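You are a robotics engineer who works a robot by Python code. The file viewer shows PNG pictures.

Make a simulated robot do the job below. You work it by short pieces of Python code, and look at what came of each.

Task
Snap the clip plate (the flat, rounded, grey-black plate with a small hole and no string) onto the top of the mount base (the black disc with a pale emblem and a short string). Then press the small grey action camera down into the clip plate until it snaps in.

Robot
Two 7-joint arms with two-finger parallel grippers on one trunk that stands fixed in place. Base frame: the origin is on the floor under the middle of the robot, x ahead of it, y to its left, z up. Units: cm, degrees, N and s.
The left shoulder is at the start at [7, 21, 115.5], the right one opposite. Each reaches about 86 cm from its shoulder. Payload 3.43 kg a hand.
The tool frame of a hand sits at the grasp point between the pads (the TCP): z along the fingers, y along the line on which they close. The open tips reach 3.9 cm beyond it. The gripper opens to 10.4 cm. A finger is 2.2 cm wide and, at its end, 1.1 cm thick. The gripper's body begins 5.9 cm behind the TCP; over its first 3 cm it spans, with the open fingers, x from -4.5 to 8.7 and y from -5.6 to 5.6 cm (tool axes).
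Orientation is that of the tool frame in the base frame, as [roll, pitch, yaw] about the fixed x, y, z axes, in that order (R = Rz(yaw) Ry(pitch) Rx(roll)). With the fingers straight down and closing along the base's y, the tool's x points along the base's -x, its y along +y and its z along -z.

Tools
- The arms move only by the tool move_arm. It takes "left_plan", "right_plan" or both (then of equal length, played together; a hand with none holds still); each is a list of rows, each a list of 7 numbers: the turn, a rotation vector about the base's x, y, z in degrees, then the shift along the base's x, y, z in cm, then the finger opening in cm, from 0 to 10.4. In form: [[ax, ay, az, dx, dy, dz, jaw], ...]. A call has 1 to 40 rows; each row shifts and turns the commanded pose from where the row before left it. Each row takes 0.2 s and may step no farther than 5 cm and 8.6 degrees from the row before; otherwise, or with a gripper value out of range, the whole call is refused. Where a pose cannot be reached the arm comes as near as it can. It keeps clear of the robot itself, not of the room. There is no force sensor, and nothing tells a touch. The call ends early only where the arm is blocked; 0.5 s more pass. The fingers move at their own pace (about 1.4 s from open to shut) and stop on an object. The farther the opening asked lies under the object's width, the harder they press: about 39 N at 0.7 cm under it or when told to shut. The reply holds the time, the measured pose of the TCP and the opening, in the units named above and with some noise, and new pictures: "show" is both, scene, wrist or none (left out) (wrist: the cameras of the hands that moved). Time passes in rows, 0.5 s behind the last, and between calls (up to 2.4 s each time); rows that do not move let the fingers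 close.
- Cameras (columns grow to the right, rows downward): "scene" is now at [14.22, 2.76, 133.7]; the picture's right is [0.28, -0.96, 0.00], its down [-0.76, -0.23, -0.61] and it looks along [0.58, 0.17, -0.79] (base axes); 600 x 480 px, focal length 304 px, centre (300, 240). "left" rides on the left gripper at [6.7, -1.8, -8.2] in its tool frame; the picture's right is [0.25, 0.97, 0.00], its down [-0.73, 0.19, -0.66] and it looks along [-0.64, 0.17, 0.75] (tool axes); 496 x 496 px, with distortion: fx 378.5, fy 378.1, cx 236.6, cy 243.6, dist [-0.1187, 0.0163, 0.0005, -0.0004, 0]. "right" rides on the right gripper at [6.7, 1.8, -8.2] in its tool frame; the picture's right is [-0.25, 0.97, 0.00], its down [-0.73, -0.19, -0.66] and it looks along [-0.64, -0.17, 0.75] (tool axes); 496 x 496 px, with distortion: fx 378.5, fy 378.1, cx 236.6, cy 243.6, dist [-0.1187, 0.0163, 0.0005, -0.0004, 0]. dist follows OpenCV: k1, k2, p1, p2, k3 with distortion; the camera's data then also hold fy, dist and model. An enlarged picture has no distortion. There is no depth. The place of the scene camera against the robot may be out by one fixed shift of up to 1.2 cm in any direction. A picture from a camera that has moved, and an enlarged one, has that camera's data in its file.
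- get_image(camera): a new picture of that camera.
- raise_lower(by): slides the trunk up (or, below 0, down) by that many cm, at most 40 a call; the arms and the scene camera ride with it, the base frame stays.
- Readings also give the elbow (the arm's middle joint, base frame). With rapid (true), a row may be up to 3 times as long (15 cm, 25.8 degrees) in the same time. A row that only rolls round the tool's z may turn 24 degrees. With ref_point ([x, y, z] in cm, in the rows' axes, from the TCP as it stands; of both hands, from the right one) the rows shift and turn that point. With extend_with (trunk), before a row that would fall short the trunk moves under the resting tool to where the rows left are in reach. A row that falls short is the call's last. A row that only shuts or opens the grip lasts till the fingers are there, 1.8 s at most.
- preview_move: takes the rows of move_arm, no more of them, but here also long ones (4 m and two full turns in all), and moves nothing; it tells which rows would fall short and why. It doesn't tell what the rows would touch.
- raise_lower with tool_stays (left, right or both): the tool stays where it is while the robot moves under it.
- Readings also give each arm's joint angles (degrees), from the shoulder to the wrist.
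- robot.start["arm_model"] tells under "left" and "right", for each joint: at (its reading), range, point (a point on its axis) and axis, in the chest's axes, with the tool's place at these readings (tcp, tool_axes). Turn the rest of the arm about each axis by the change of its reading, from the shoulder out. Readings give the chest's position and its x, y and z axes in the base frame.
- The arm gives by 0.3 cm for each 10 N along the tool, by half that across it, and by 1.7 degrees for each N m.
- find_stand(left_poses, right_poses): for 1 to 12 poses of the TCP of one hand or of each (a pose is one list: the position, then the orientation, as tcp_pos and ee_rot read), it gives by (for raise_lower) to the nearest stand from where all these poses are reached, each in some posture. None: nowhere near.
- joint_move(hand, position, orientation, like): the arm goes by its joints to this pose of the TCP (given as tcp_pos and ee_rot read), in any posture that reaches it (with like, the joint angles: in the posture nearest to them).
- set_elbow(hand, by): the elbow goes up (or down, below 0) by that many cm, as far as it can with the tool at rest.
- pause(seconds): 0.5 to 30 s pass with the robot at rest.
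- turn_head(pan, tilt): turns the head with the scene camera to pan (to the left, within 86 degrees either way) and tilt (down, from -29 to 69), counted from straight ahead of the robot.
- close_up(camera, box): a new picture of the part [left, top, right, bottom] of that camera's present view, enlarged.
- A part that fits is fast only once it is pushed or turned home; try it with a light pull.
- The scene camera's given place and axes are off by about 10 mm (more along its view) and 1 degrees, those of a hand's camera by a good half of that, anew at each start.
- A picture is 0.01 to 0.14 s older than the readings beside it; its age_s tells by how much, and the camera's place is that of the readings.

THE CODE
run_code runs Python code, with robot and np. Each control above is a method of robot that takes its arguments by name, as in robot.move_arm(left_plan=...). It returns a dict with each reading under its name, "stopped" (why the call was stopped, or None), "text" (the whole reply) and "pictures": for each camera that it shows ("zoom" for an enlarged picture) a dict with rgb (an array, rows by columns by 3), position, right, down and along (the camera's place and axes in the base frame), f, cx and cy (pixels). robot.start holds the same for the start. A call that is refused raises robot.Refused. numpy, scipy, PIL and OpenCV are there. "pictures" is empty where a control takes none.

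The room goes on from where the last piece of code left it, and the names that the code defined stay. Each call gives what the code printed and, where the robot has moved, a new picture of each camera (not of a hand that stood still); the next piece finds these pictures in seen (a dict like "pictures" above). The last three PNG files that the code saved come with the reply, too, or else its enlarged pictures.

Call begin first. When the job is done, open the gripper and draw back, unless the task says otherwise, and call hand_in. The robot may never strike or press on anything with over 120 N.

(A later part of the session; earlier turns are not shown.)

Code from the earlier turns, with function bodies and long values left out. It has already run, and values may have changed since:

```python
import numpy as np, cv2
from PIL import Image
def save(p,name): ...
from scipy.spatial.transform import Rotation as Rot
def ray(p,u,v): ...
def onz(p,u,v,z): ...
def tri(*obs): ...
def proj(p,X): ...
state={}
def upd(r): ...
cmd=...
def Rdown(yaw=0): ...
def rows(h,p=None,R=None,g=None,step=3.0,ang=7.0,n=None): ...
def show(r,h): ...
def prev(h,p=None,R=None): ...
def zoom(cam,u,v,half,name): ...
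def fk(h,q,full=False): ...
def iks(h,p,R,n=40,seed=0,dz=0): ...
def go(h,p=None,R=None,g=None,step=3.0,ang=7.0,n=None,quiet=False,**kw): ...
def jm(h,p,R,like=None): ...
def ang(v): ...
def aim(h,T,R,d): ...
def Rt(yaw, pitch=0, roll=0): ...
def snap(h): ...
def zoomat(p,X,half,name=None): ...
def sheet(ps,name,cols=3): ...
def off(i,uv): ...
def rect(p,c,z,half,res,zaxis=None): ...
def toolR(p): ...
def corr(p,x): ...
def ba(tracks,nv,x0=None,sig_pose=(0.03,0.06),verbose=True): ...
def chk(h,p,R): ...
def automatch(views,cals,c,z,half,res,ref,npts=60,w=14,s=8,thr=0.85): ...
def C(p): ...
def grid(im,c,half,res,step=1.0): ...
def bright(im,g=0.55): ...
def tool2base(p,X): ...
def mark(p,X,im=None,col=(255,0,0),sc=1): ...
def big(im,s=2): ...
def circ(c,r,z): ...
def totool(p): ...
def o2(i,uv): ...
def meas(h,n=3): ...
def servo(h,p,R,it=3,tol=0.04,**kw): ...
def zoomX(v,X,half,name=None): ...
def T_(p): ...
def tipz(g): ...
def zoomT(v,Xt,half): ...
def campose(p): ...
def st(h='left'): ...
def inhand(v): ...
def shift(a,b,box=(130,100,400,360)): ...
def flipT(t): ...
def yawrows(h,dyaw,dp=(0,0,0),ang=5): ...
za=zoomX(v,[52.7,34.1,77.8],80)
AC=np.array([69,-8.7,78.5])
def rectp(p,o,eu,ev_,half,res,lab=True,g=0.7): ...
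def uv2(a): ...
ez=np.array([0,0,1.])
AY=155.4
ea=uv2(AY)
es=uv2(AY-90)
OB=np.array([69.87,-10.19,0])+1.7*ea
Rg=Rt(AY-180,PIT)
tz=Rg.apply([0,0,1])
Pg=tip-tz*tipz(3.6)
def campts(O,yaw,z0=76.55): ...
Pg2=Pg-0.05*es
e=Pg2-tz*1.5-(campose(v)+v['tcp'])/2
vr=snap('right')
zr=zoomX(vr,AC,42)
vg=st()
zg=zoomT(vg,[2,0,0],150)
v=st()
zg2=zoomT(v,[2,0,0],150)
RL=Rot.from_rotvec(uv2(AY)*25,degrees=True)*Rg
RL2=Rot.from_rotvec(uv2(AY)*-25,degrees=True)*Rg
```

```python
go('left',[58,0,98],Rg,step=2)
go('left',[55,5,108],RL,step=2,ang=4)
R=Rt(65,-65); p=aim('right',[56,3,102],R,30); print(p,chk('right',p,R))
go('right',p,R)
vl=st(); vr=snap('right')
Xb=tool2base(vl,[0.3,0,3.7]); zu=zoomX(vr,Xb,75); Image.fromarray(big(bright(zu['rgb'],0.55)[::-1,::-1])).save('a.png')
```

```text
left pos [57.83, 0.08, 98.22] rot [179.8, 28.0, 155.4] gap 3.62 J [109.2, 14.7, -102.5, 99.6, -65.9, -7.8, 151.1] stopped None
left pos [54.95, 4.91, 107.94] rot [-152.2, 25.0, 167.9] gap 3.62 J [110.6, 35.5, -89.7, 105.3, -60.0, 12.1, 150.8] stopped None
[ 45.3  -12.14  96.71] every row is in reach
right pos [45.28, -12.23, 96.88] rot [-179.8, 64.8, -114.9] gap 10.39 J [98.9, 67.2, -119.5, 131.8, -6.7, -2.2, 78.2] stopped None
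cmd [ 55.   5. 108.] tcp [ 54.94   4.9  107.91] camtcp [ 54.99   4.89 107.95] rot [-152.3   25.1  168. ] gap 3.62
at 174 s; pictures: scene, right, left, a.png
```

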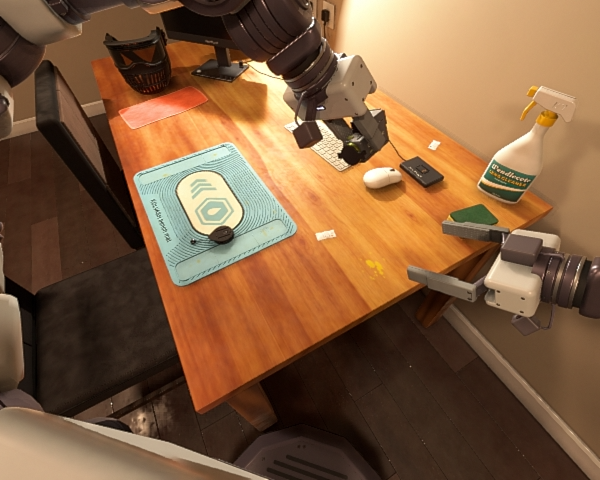

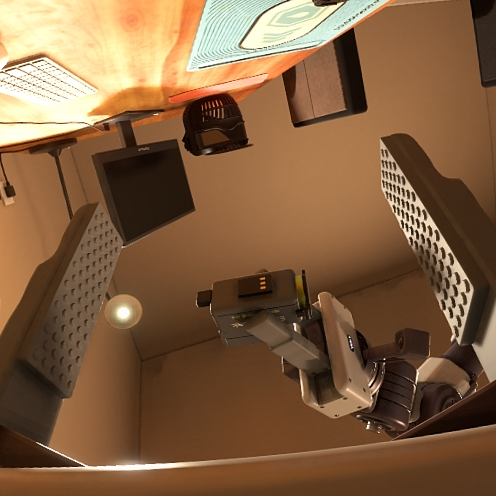

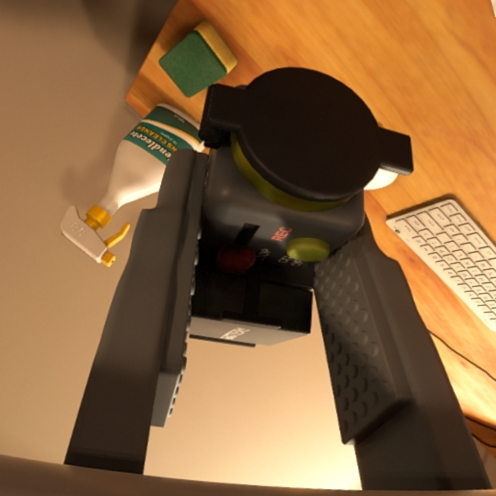

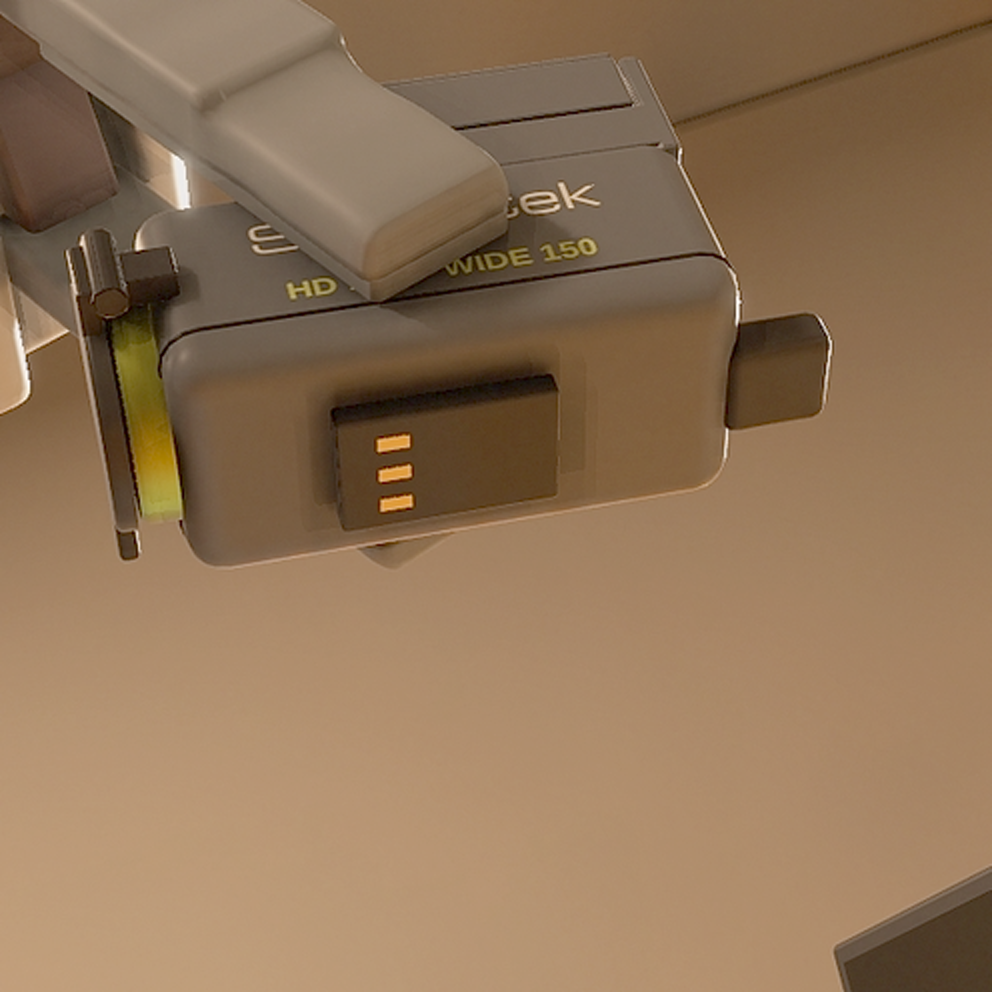

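```python
def hp(v): return (campose(v)+v['tcp'])/2
Pgr=hp(vg); Rgr=toolR(vg); print(Pgr)
def b2w(v,X):  # point given in the camera's pose on the desk -> where it is now
    return hp(v)+toolR(v).apply(Rgr.inv().apply(np.array(X)-Pgr))
def d2w(v,d): return toolR(v).apply(Rgr.inv().apply(d))
def bp(a,s,z): return OB+a*ea+s*es+z*ez
vl1=vl; zu1=zoomX(vr,b2w(vl,bp(0,0,77.5)),62)
go('left',[56,3,104],Rot.from_rotvec(uv2(AY)*-12,degrees=True)*Rg,step=2,ang=4)
vl2=st(); vr=snap('right'); zu2=zoomX(vr,b2w(vl2,bp(0,0,78)),62)
ims=[]
for v,z in((vl1,zu1),(vl2,zu2)):
    ims+=[bright(z['rgb'],0.55),rectp(z,b2w(v,bp(0,-1.8,79)),d2w(v,-ea),d2w(v,ez),4.96,0.02,g=0.55),rectp(z,b2w(v,bp(0,0,76.15)),d2w(v,-ea),d2w(v,-es),4.96,0.02,g=0.55)]
sheet(ims,'a.png',3)
```

```text
[67.29 -9.09 79.83]
left pos [55.97, 2.99, 104.05] rot [166.4, 27.3, 149.1] gap 3.62 J [121.5, 11.9, -106.3, 105.8, -72.5, -3.3, 156.0] stopped None
cmd [ 56.   3. 104.] tcp [ 55.97   2.94 104.05] camtcp [ 55.84   2.77 104.06] rot [166.5  27.3 149.1] gap 3.62
at 177 s; pictures: scene, left, a.png
```

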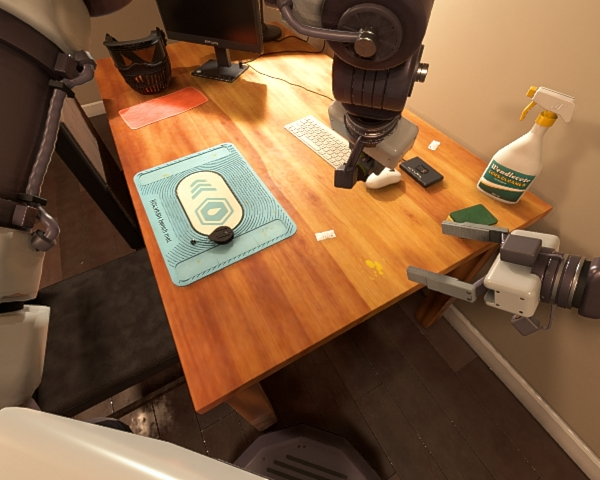

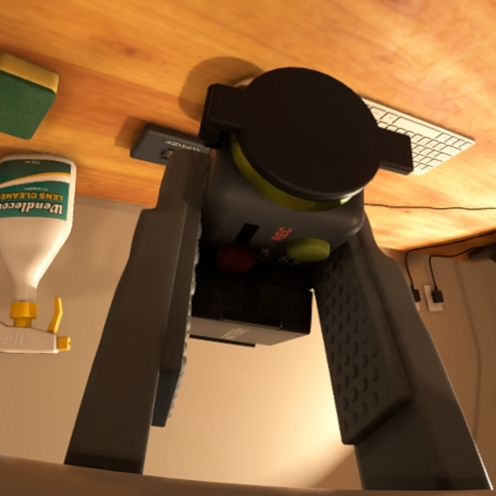

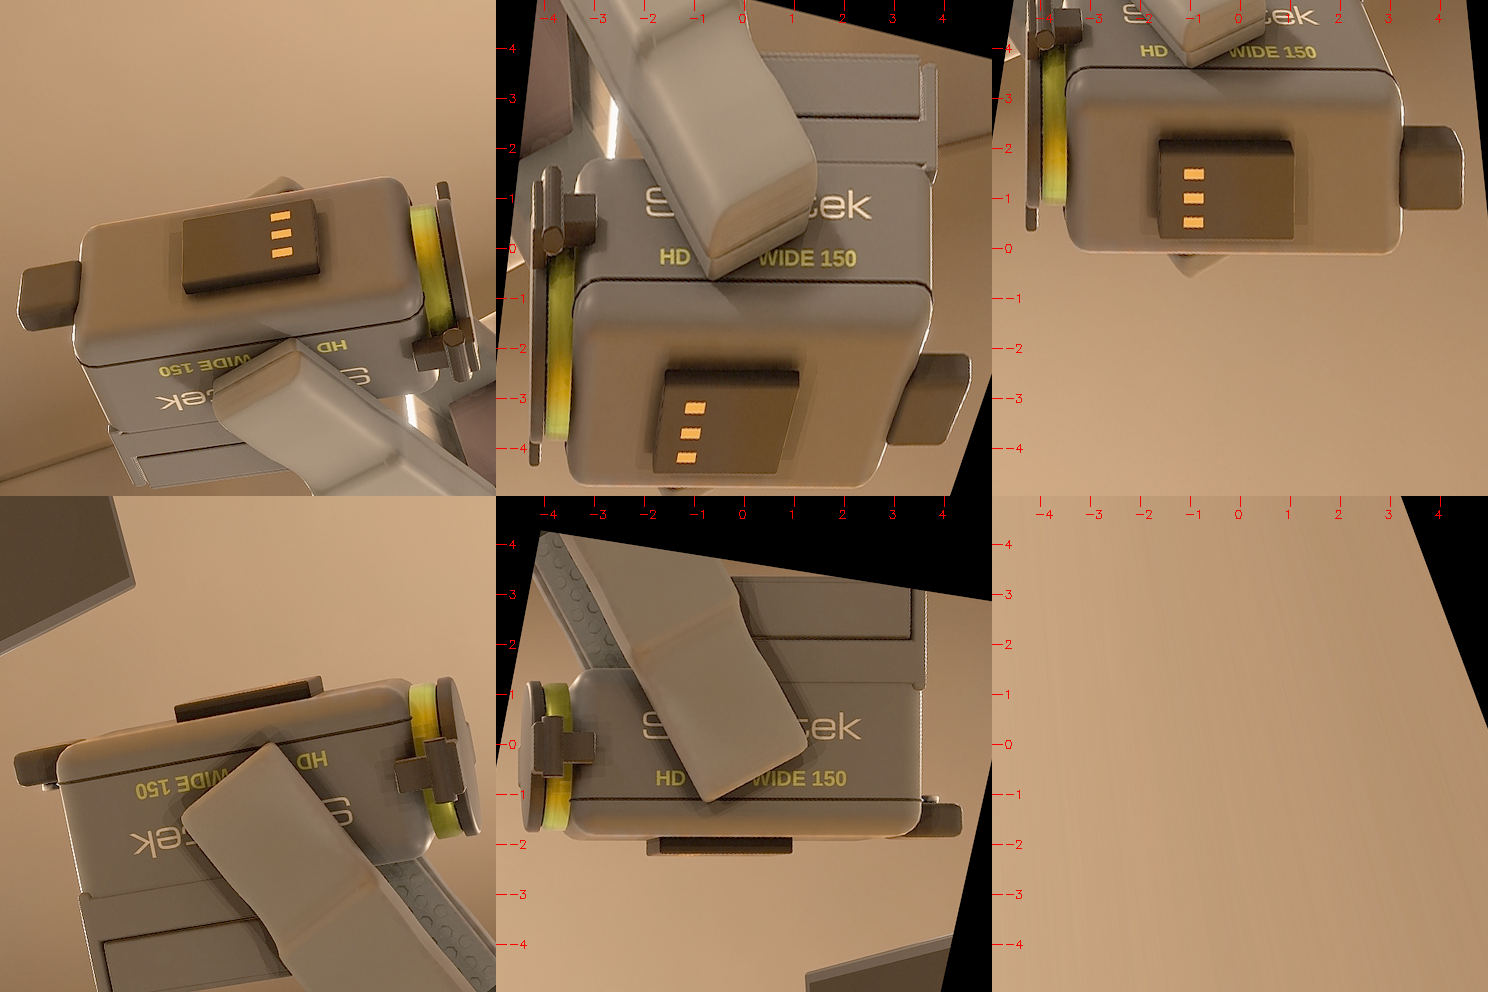

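```python
def Rcam(yaw): return Rot.from_euler('z',yaw-AY,degrees=True)*Rgr
print(Rgr.as_euler('xyz',degrees=True))
go('left',[55,18,98],Rcam(140),step=2.5,ang=4)
MC=np.array([53.1,33.6,77.85])
pv=[];pz=[]
for p,R in (([50,37,91],Rt(-52,-5)),([44,34,89],Rt(-40,0)),([51,40,89],Rt(-100,0)),([50,38,87],Rt(-52,-12))):
    t=chk('left',p,R); print(t)
    if 'every row' not in t: continue
    go('left',p,R,step=2.5,ang=5); v=snap('left'); print(proj(C(v),MC)); pv.append(v); pz.append(zoomX(v,MC,70))
sheet([bright(p['rgb']) for p in pz],'a.png',2)
```

```text
[179.7  28.1 155.5]
left pos [54.9, 17.68, 98.1] rot [179.5, 27.9, 140.0] gap 3.62 J [113.1, 46.0, -108.4, 113.3, -57.6, 0.3, 119.1] stopped None
every row is in reach
left pos [49.96, 36.72, 91.02] rot [179.9, 4.9, 127.7] gap 3.62 J [116.1, 54.9, -124.0, 99.6, -70.4, 12.9, 80.7] stopped None
[[242.58 140.6 ]]
every row is in reach
left pos [44.22, 33.8, 88.93] rot [179.9, 0.1, 139.7] gap 3.62 J [113.8, 55.8, -121.9, 114.4, -73.7, 6.8, 105.6] stopped None
[[307.34 225.99]]
every row is in reach
left pos [51.09, 39.92, 88.97] rot [179.9, -0.1, 79.9] gap 3.62 J [114.3, 50.8, -130.1, 90.9, -68.8, 14.5, 27.4] stopped None
[[274.44 207.42]]
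every row is in reach
left pos [49.86, 37.89, 86.87] rot [179.9, 12.2, 127.6] gap 3.62 J [107.1, 62.0, -118.6, 98.8, -63.6, 8.9, 74.7] stopped None
[[231.55 168.4 ]]
at 190 s; pictures: scene, left, a.png
```

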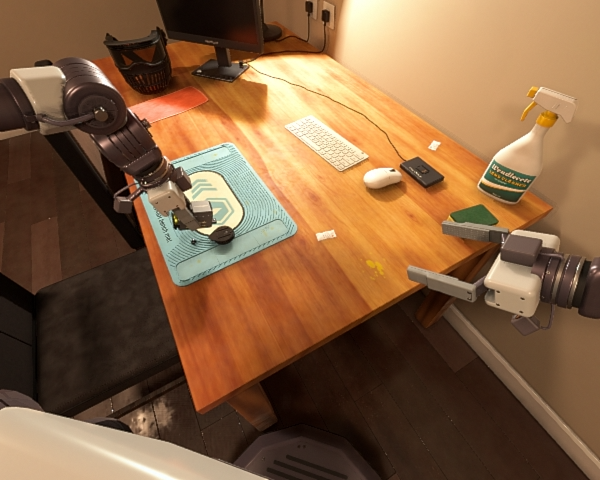

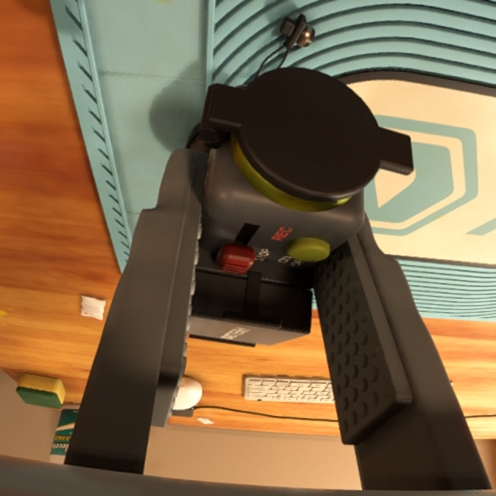

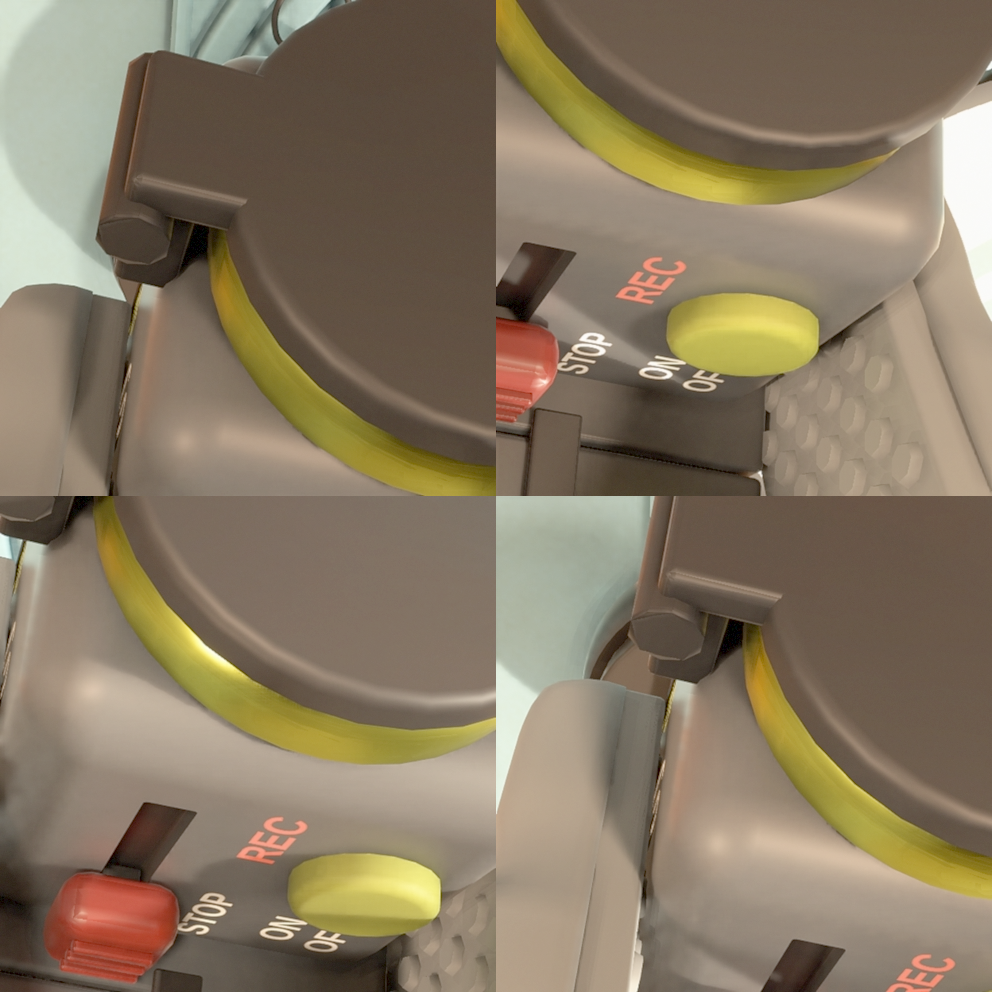

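```python
tv=T_(pv[0])
def aimpx(T,R,uv,d):
    o,dd=ray(tv,*uv); return np.array(T)-R.apply(o+d*dd)
pv=[];pz=[]
for R,uv,d in ((Rt(-52,-12),(110,90),21),(Rt(-52,-12),(440,70),23),(Rt(-110,0),(110,90),22),(Rt(-20,-5),(100,110),24)):
    p=aimpx(MC,R,uv,d)
    t=chk('left',p,R); print(p,t)
    if 'every row' not in t or p[2]<86: continue
    go('left',p,R,step=2.5,ang=5); v=snap('left'); pv.append(v); pz.append(zoomX(v,MC+[-0.3,0.4,0],70))
sheet([bright(p['rgb']) for p in pz],'a.png',2)
sheet([grid(bright(rect(C(p),[52.7,34.1],77.85,3.968,0.016)),[52.7,34.1],3.968,0.016) for p in pz],'b.png',2)
```

```text
[56.39 40.69 88.86] every row is in reach
left pos [56.13, 40.46, 88.88] rot [180.0, 12.1, 127.6] gap 3.62 J [106.5, 53.6, -120.1, 79.1, -64.0, 17.9, 65.1] stopped None
[46.65 26.92 90.7 ] every row is in reach
left pos [46.79, 26.55, 90.67] rot [180.0, 12.1, 127.6] gap 3.62 J [108.2, 55.1, -112.1, 117.6, -67.0, 3.6, 99.7] stopped None
[60.38 32.61 90.27] every row is in reach
left pos [60.31, 32.22, 90.07] rot [-179.9, -0.1, 69.9] gap 3.62 J [107.7, 30.9, -128.2, 68.0, -68.3, 24.4, 16.6] stopped None
[51.56 42.68 91.16] every row is in reach
left pos [51.63, 42.48, 90.96] rot [179.9, 4.5, 159.5] gap 3.62 J [111.3, 57.3, -119.3, 88.6, -74.4, 10.6, 100.0] stopped None
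at 203 s; pictures: scene, left, a.png, b.png
```

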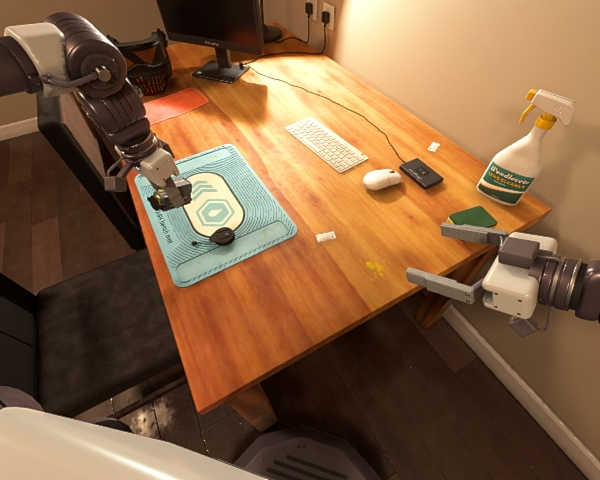

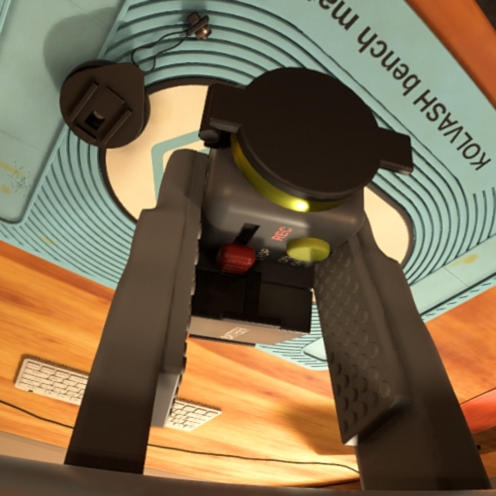

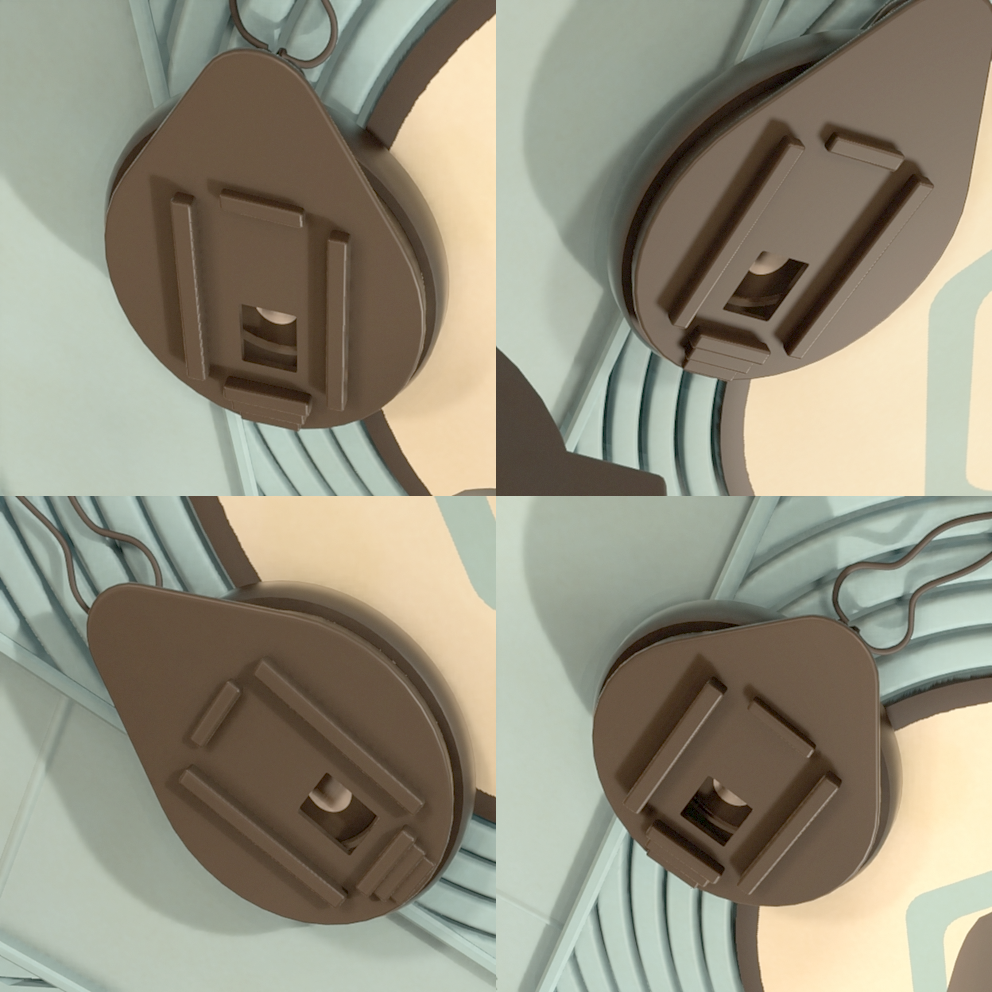

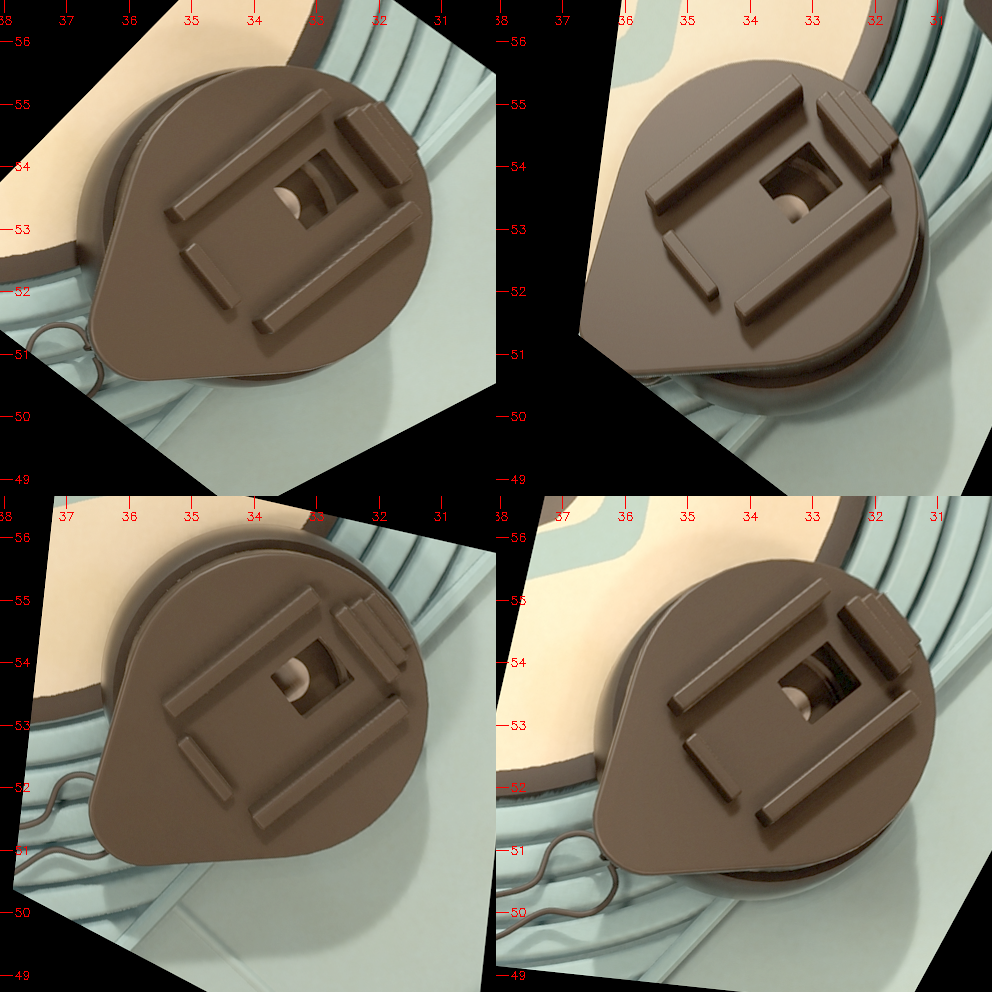

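```python
H=[[(324,149),(358,191),(307,230),(274,187)],[(809-496,142),(842-496,184),(793-496,223),(760-496,181)],[(319,638-496),(354,679-496),(304,718-496),(271,675-496)],[(828-496,642-496),(861-496,683-496),(811-496,722-496),(778-496,681-496)],[(828-496,150),(859-496,191),(809-496,230),(778-496,189)]]
def r2w(u,v,z): return np.array([52.7+(247.5-v)*.016,34.1+(247.5-u)*.016,z])
PZ=[C(p) for p in pz]+[C(za)]; ZZ=[77.85]*4+[77.88]
HX=[]
for j in range(4):
    X,res=tri(*[(PZ[i],*proj(PZ[i],r2w(*H[i][j],ZZ[i]))[0]) for i in range(5)]); print(X,res); HX.append(X)
HX=np.array(HX); d=(HX[2]+HX[3]-HX[0]-HX[1])/2; print(ang(d))
print('rails',ang(r2w(176,223,0)-r2w(330,101,0)),ang(r2w(654-496,208,0)-r2w(802-496,90,0)),ang(r2w(170,705-496,0)-r2w(316,590-496,0)))
MY=128.0
MC=HX.mean(0)+0.66*uv2(MY); print(MC)
Rs=Rt(48,-35); ps=aim('right',[*MC[:2],78.5],Rs,30); print(ps)
mid=np.array([40,10,92.])
rw,_,_,_=rows('right',mid,Rs,None,3,7); rw+= [[0,0,0,*((ps-mid)/6),10.4]]*6
print(robot.preview_move(right_plan=rw)['text'])
```

```text
[54.31 32.89 77.9 ] [0.04, 0.16, 0.12, 0.11, 0.15]
[53.65 32.36 77.91] [0.05, 0.16, 0.11, 0.1, 0.12]
[53.02 33.16 77.9 ] [0.06, 0.15, 0.11, 0.1, 0.11]
[53.7  33.67 77.88] [0.04, 0.16, 0.12, 0.1, 0.14]
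127.96315746268226
rails 128.38653951768524 128.56526084896336 128.22648709097163
[53.26 33.54 77.9 ]
[38.47 22.04 83.04]
every row is in reach
at 203 s; pictures: scene
```

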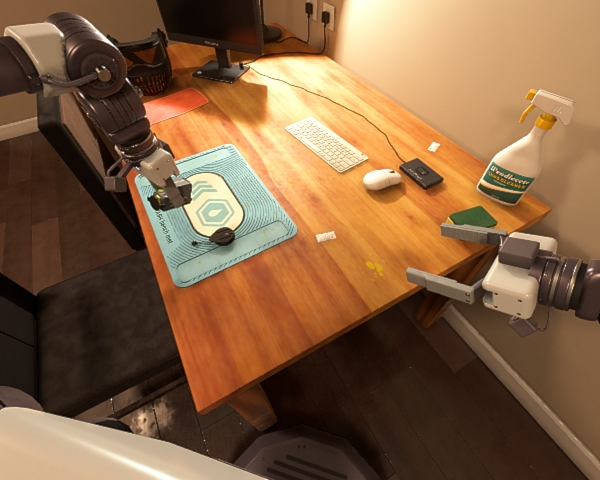

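```python
MY=128.3
FT=Rgr.inv().apply(bp(0.17,0,76.15)-Pgr); print(FT); FT[1]=0.04
Rm=Rcam(MY); Pm=MC-Rm.apply(FT); print(Pm)
go('left',Pm+[0,0,6],Rm,step=2,ang=4)
go('right',mid,Rs); go('right',ps,step=2)
go('left',Pm+[0,0,1.5],step=1,quiet=True); v=st(); print('foot',hp(v)+toolR(v).apply(FT)-MC)
vr=snap('right'); zs1=zoomX(vr,MC+[0,0,1.8],70); Image.fromarray(big(bright(zs1['rgb'],0.55)[::-1,::-1])).save('a.png')
```

```text
[0.91 0.05 3.69]
[52.64 34.23 81.58]
left pos [52.6, 33.93, 87.62] rot [179.3, 27.9, 128.2] gap 3.62 J [101.0, 66.4, -114.9, 101.3, -47.4, 8.6, 74.9] stopped None
right pos [40.08, 9.97, 92.06] rot [179.9, 35.0, -132.3] gap 10.39 J [116.9, -4.4, -120.5, 128.2, -41.1, -31.3, 166.6] stopped None
right pos [38.49, 22.2, 83.03] rot [179.9, 35.0, -132.2] gap 10.39 J [83.8, -15.9, -105.8, 101.1, -61.4, -40.8, 152.1] stopped None
cmd [52.64 34.23 83.08] tcp [52.54 34.22 83.02] camtcp [52.52 34.17 82.85] rot [179.3  27.9 128.2] gap 3.62
foot [-0.1  -0.01  1.35]
at 212 s; pictures: scene, right, left, a.png
```

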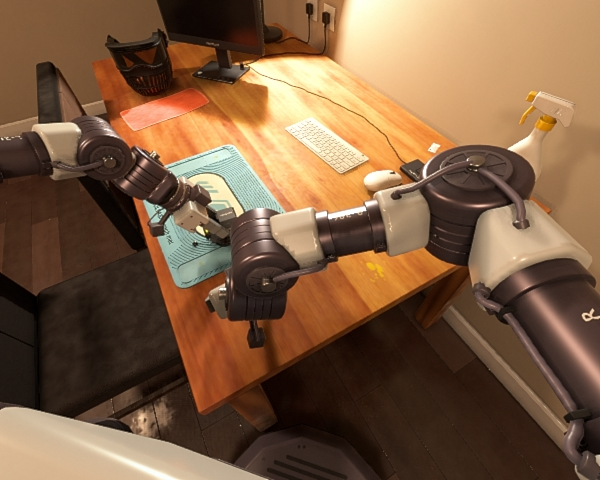

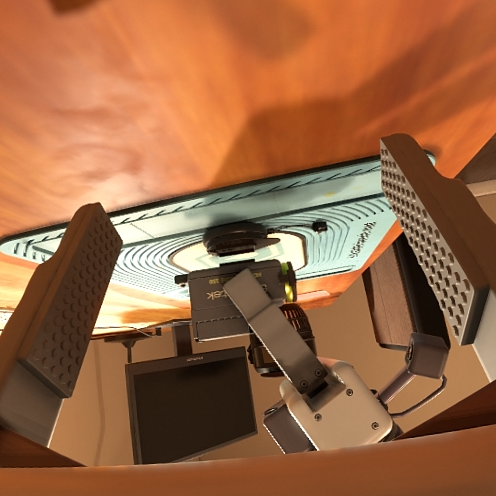

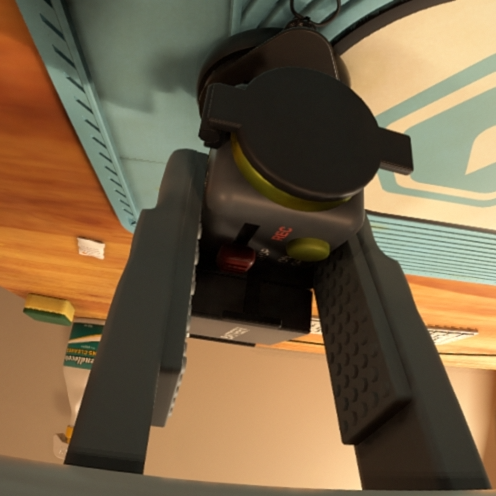

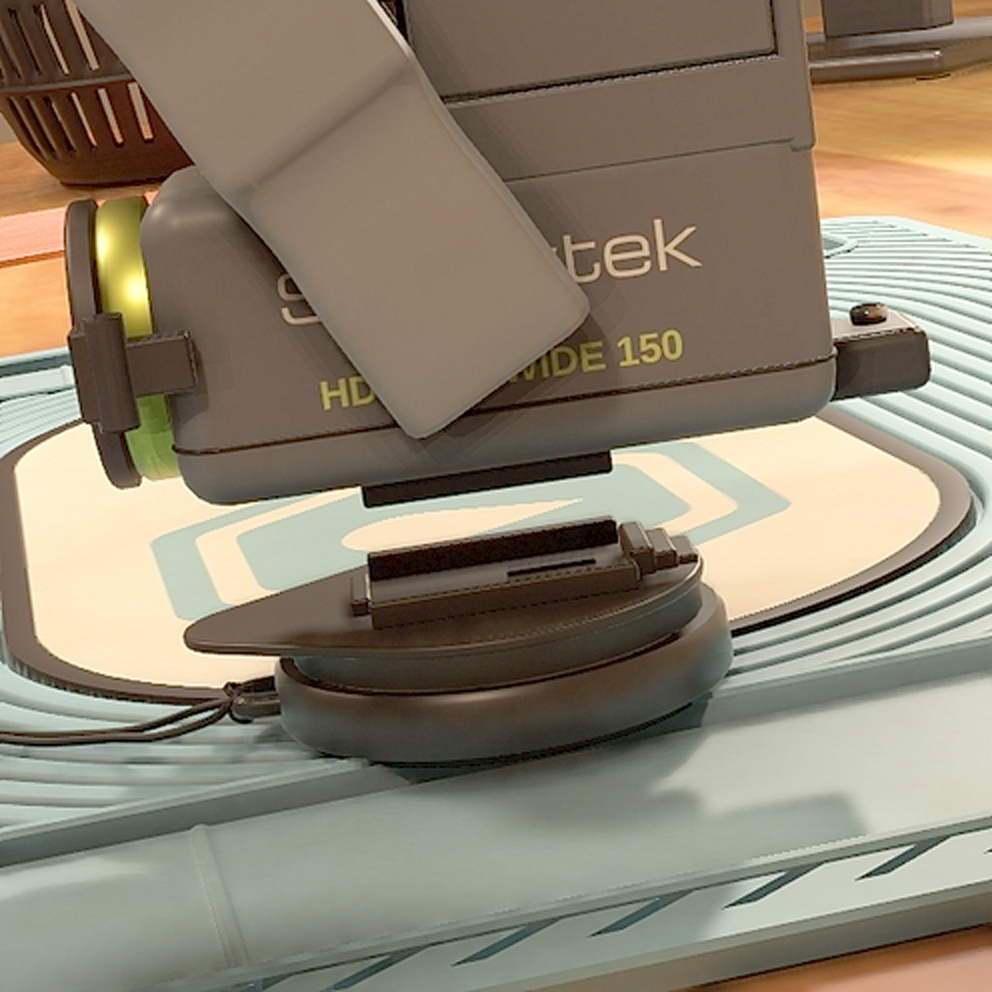

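```python
go('left',Pm+[0.08,0,0.85],step=0.4,quiet=True); v=st(); print('foot',hp(v)+toolR(v).apply(FT)-MC)
em=uv2(MY); en=uv2(MY+90)
def both(name='a.png'):
    v=snap('left'); vr=snap('right'); zr=zoomX(vr,MC+[0,0,1.0],45); zl=zoomX(v,MC+2.2*em,100)
    a=rectp(zr,MC+0.95*en+[0,0,0.5],-em,ez,3,0.0075,g=0.5)
    b=rectp(C(zl),MC+1.5*em,en,-em,4,0.01,g=0.5)
    f=hp(v)+toolR(v).apply(FT)-MC; print('foot along,side,up',f@em,f@en,f[2])
    f=campose(v)+toolR(v).apply(FT)-MC; print('by camera pose',f@em,f@en,f[2])
    cv2.line(b,(400,0),(400,800),(0,255,0),1)
    sheet([a,b],name,2); return zr,zl
zr,zl=both()
```

```text
cmd [52.72 34.23 82.43] tcp [52.65 34.19 82.28] camtcp [52.78 34.2  82.31] rot [179.3  27.9 128.2] gap 3.62
foot [ 0.09 -0.01  0.71]
foot along,side,up -0.06484996142171563 -0.05896404164462167 0.7149270581685698
by camera pose -0.10193323173862352 -0.11054057950795182 0.7319865701669244
at 215 s; pictures: scene, left, a.png
```

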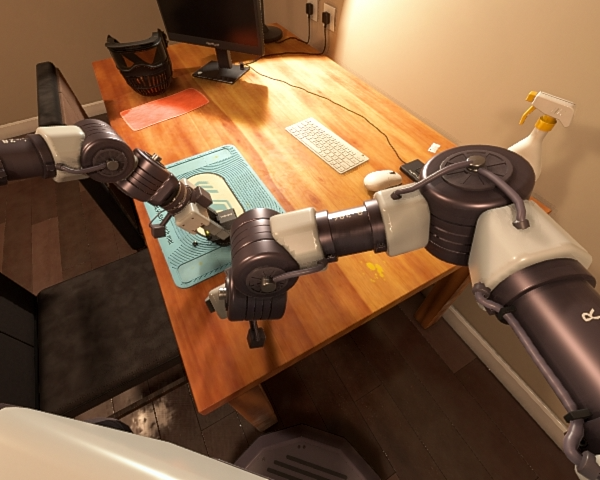

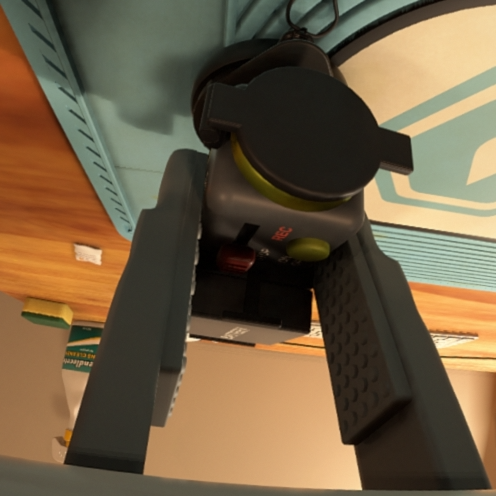

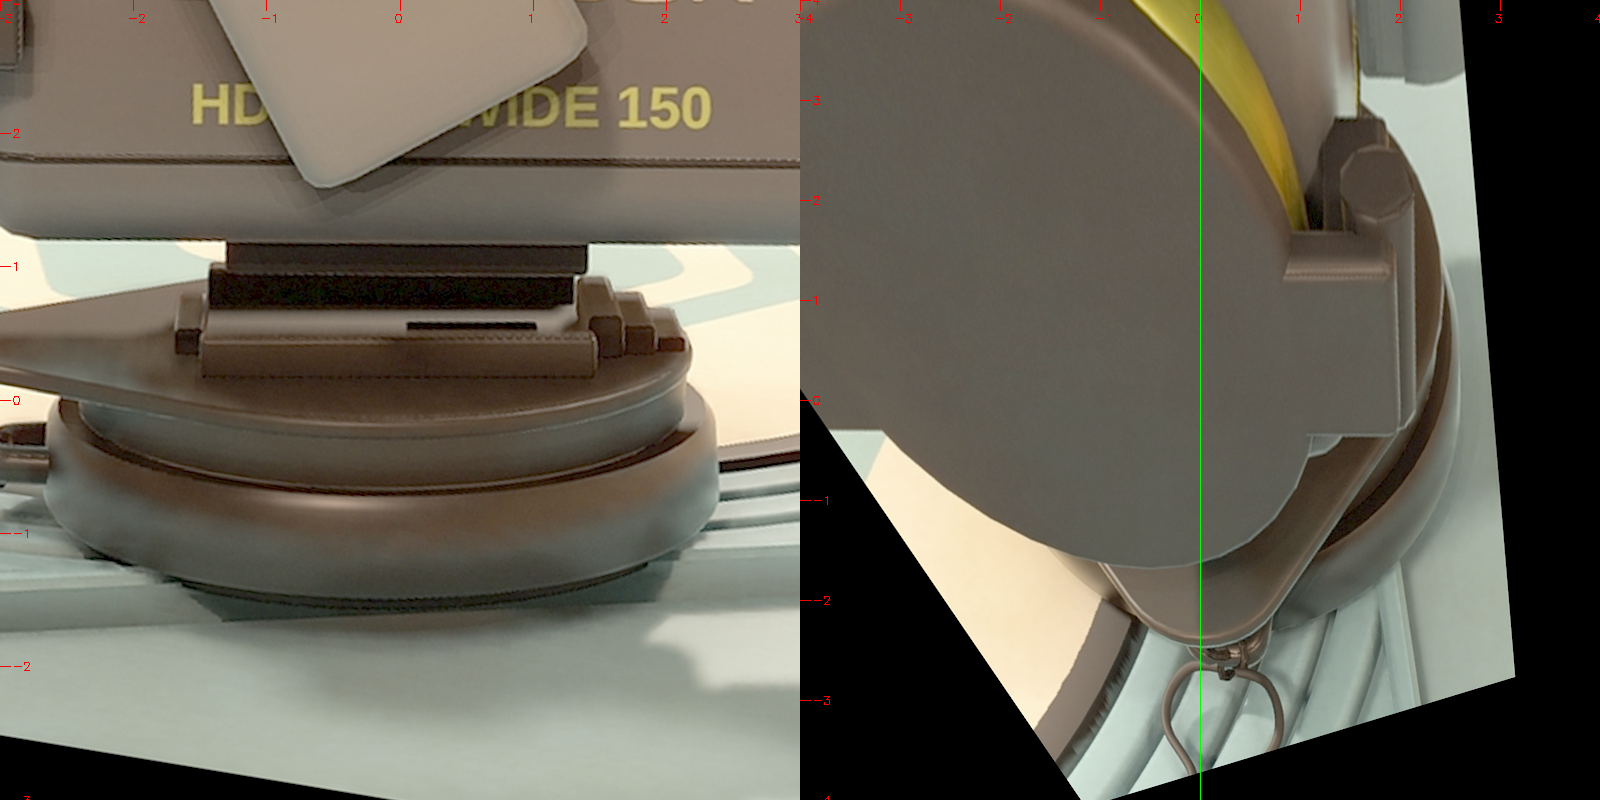

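```python
v=snap('left'); zc=zoomT(v,Rgr.inv().apply(bp(4.2,0,78.2)-Pgr),125)
ta=Rgr.inv().apply(ea); tup=Rgr.inv().apply(ez); ty=np.array([0,1.,0])
o=Rgr.inv().apply(bp(4.25,0,78.2)-Pgr); o[1]=0
im=rectp(T_(zc),o,ty,tup,3,0.0075,g=0.5); cv2.line(im,(400,0),(400,800),(0,255,0),1)
o=Rgr.inv().apply(bp(0.2,0,80.6)-Pgr); o[1]=0
zc2=zoomT(v,o,125)
im2=rectp(T_(zc2),o,ty,tup,3,0.0075,g=0.4); cv2.line(im2,(400,0),(400,800),(0,255,0),1)
sheet([im,im2],'a.png',2); print(toolR(v).apply(ty),en)
```

```text
[0.78 0.62 0.01] [-0.78 -0.62  0.  ]
at 216 s; pictures: scene, a.png
```

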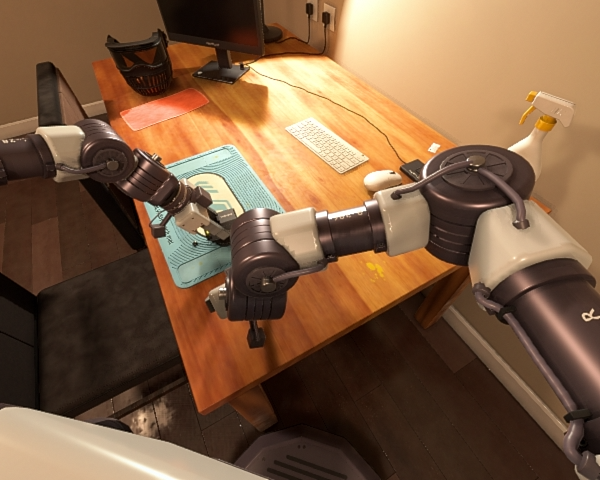

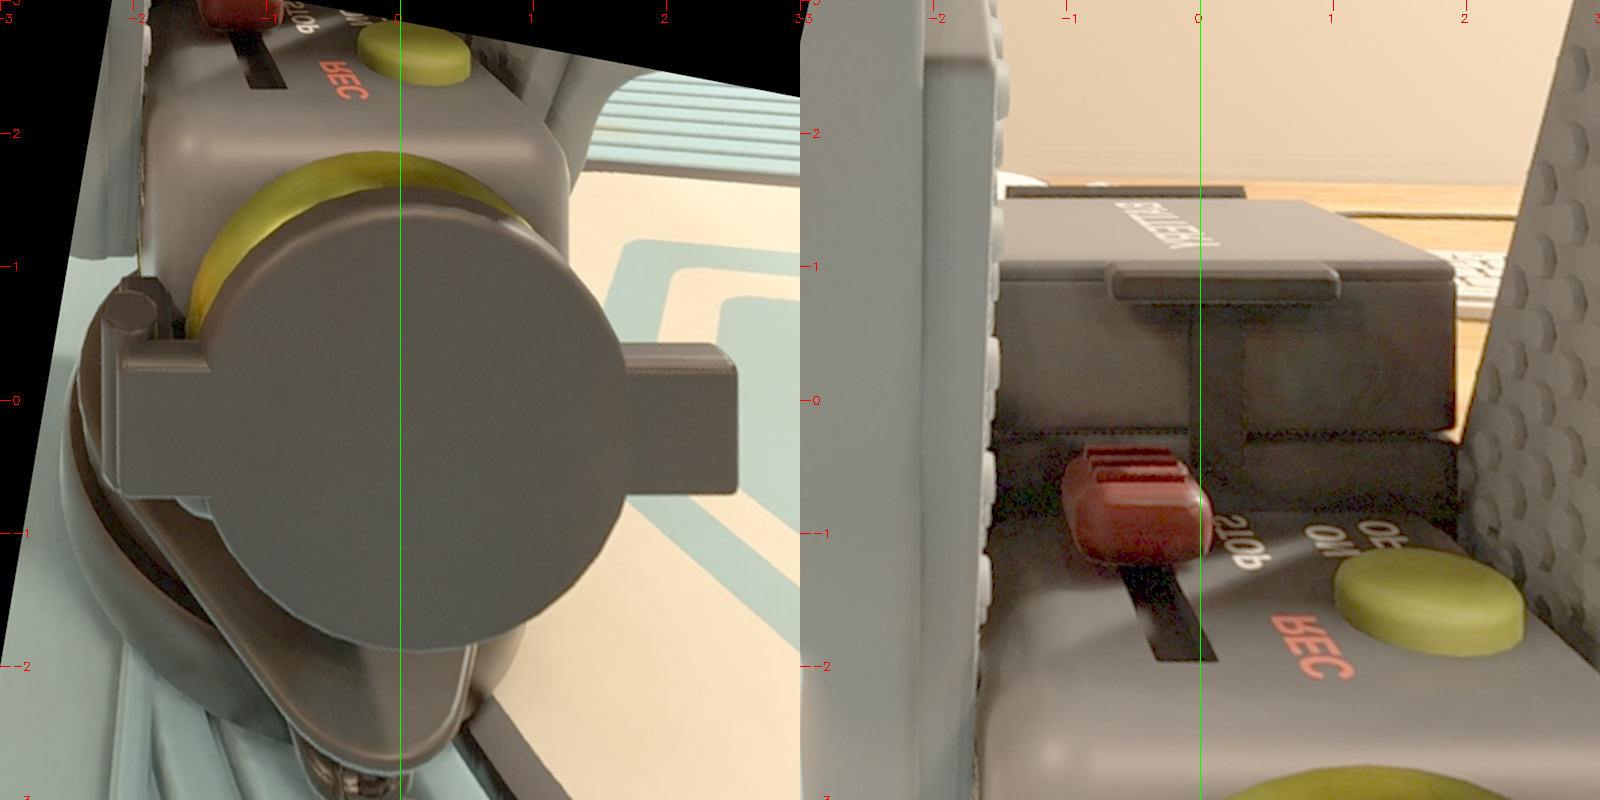

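```python
def side(name=None):
    vr=snap('right'); zr=zoomX(vr,MC+[0,0,1.0],45)
    return rectp(zr,MC+0.95*en+[0,0,0.5],-em,ez,3,0.0075,g=0.5)[130:620]
def foot():
    v=snap('left'); f=hp(v)+toolR(v).apply(FT)-MC; print('cmd',cmd['left']['p'],'foot along %.2f side %.2f up %.2f'%(f@em,f@en,f[2]),'rot',v['rot'],'gap',state['left_finger_gap']); return v
P0=cmd['left']['p']+0.08*em+0.08*en
ims=[]
for dz in (-0.25,-0.5,-0.75,-1.0):
    go('left',P0+[0,0,dz],quiet=True); foot(); ims.append(side())
sheet(ims,'a.png',2)
```

```text
cmd [52.6  34.24 82.18] foot along -0.15 side 0.05 up 0.43 rot [179.2  27.9 128.3] gap 3.62
cmd [52.6  34.24 81.93] foot along -0.18 side -0.03 up 0.23 rot [179.2  27.9 128.3] gap 3.62
cmd [52.6  34.24 81.68] foot along -0.06 side -0.03 up 0.12 rot [179.3  27.9 128.2] gap 3.62
cmd [52.6  34.24 81.43] foot along 0.05 side -0.01 up 0.12 rot [179.3  28.  128.3] gap 3.62
at 222 s; pictures: scene, left, a.png
```

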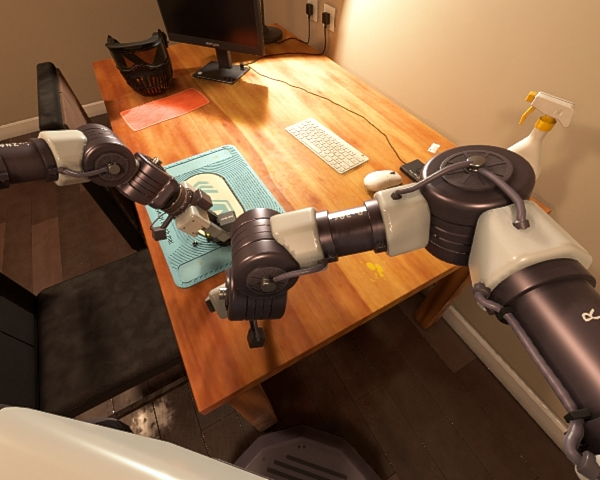

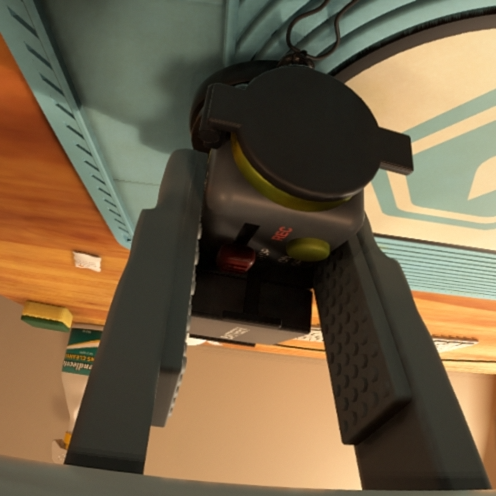

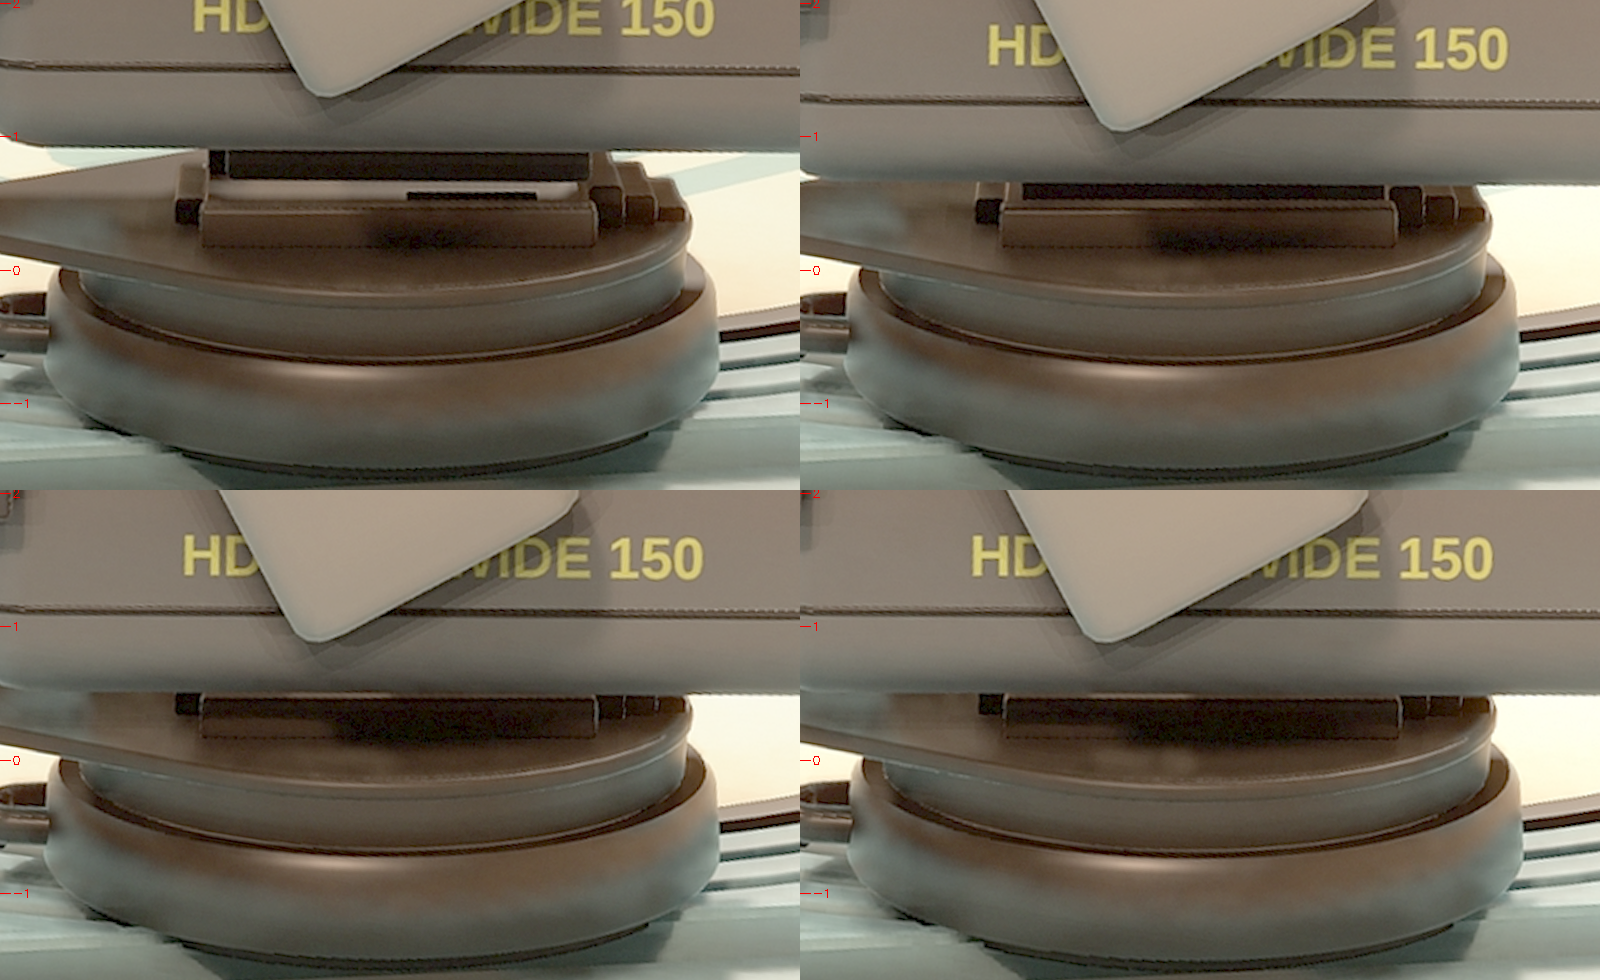

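```python
ims=[]
for dz in (-1.3,-1.6):
    go('left',P0+[0,0,dz],quiet=True); foot(); ims.append(side())
for dz in (-0.7,-0.1):
    go('left',P0+[0,0,dz],step=0.2,quiet=True); foot(); ims.append(side())
sheet(ims,'a.png',2)
```

```text
cmd [52.6  34.24 81.13] foot along -0.01 side 0.04 up 0.04 rot [179.3  28.1 128.2] gap 3.62
cmd [52.6  34.24 80.83] foot along -0.10 side 0.05 up 0.02 rot [179.3  28.4 128.2] gap 3.62
cmd [52.6  34.24 81.73] foot along -0.08 side 0.04 up 0.01 rot [179.3  27.8 128.3] gap 3.62
cmd [52.6  34.24 82.33] foot along -0.11 side 0.09 up 0.66 rot [179.3  27.8 128.3] gap 3.62
at 229 s; pictures: scene, left, a.png
```

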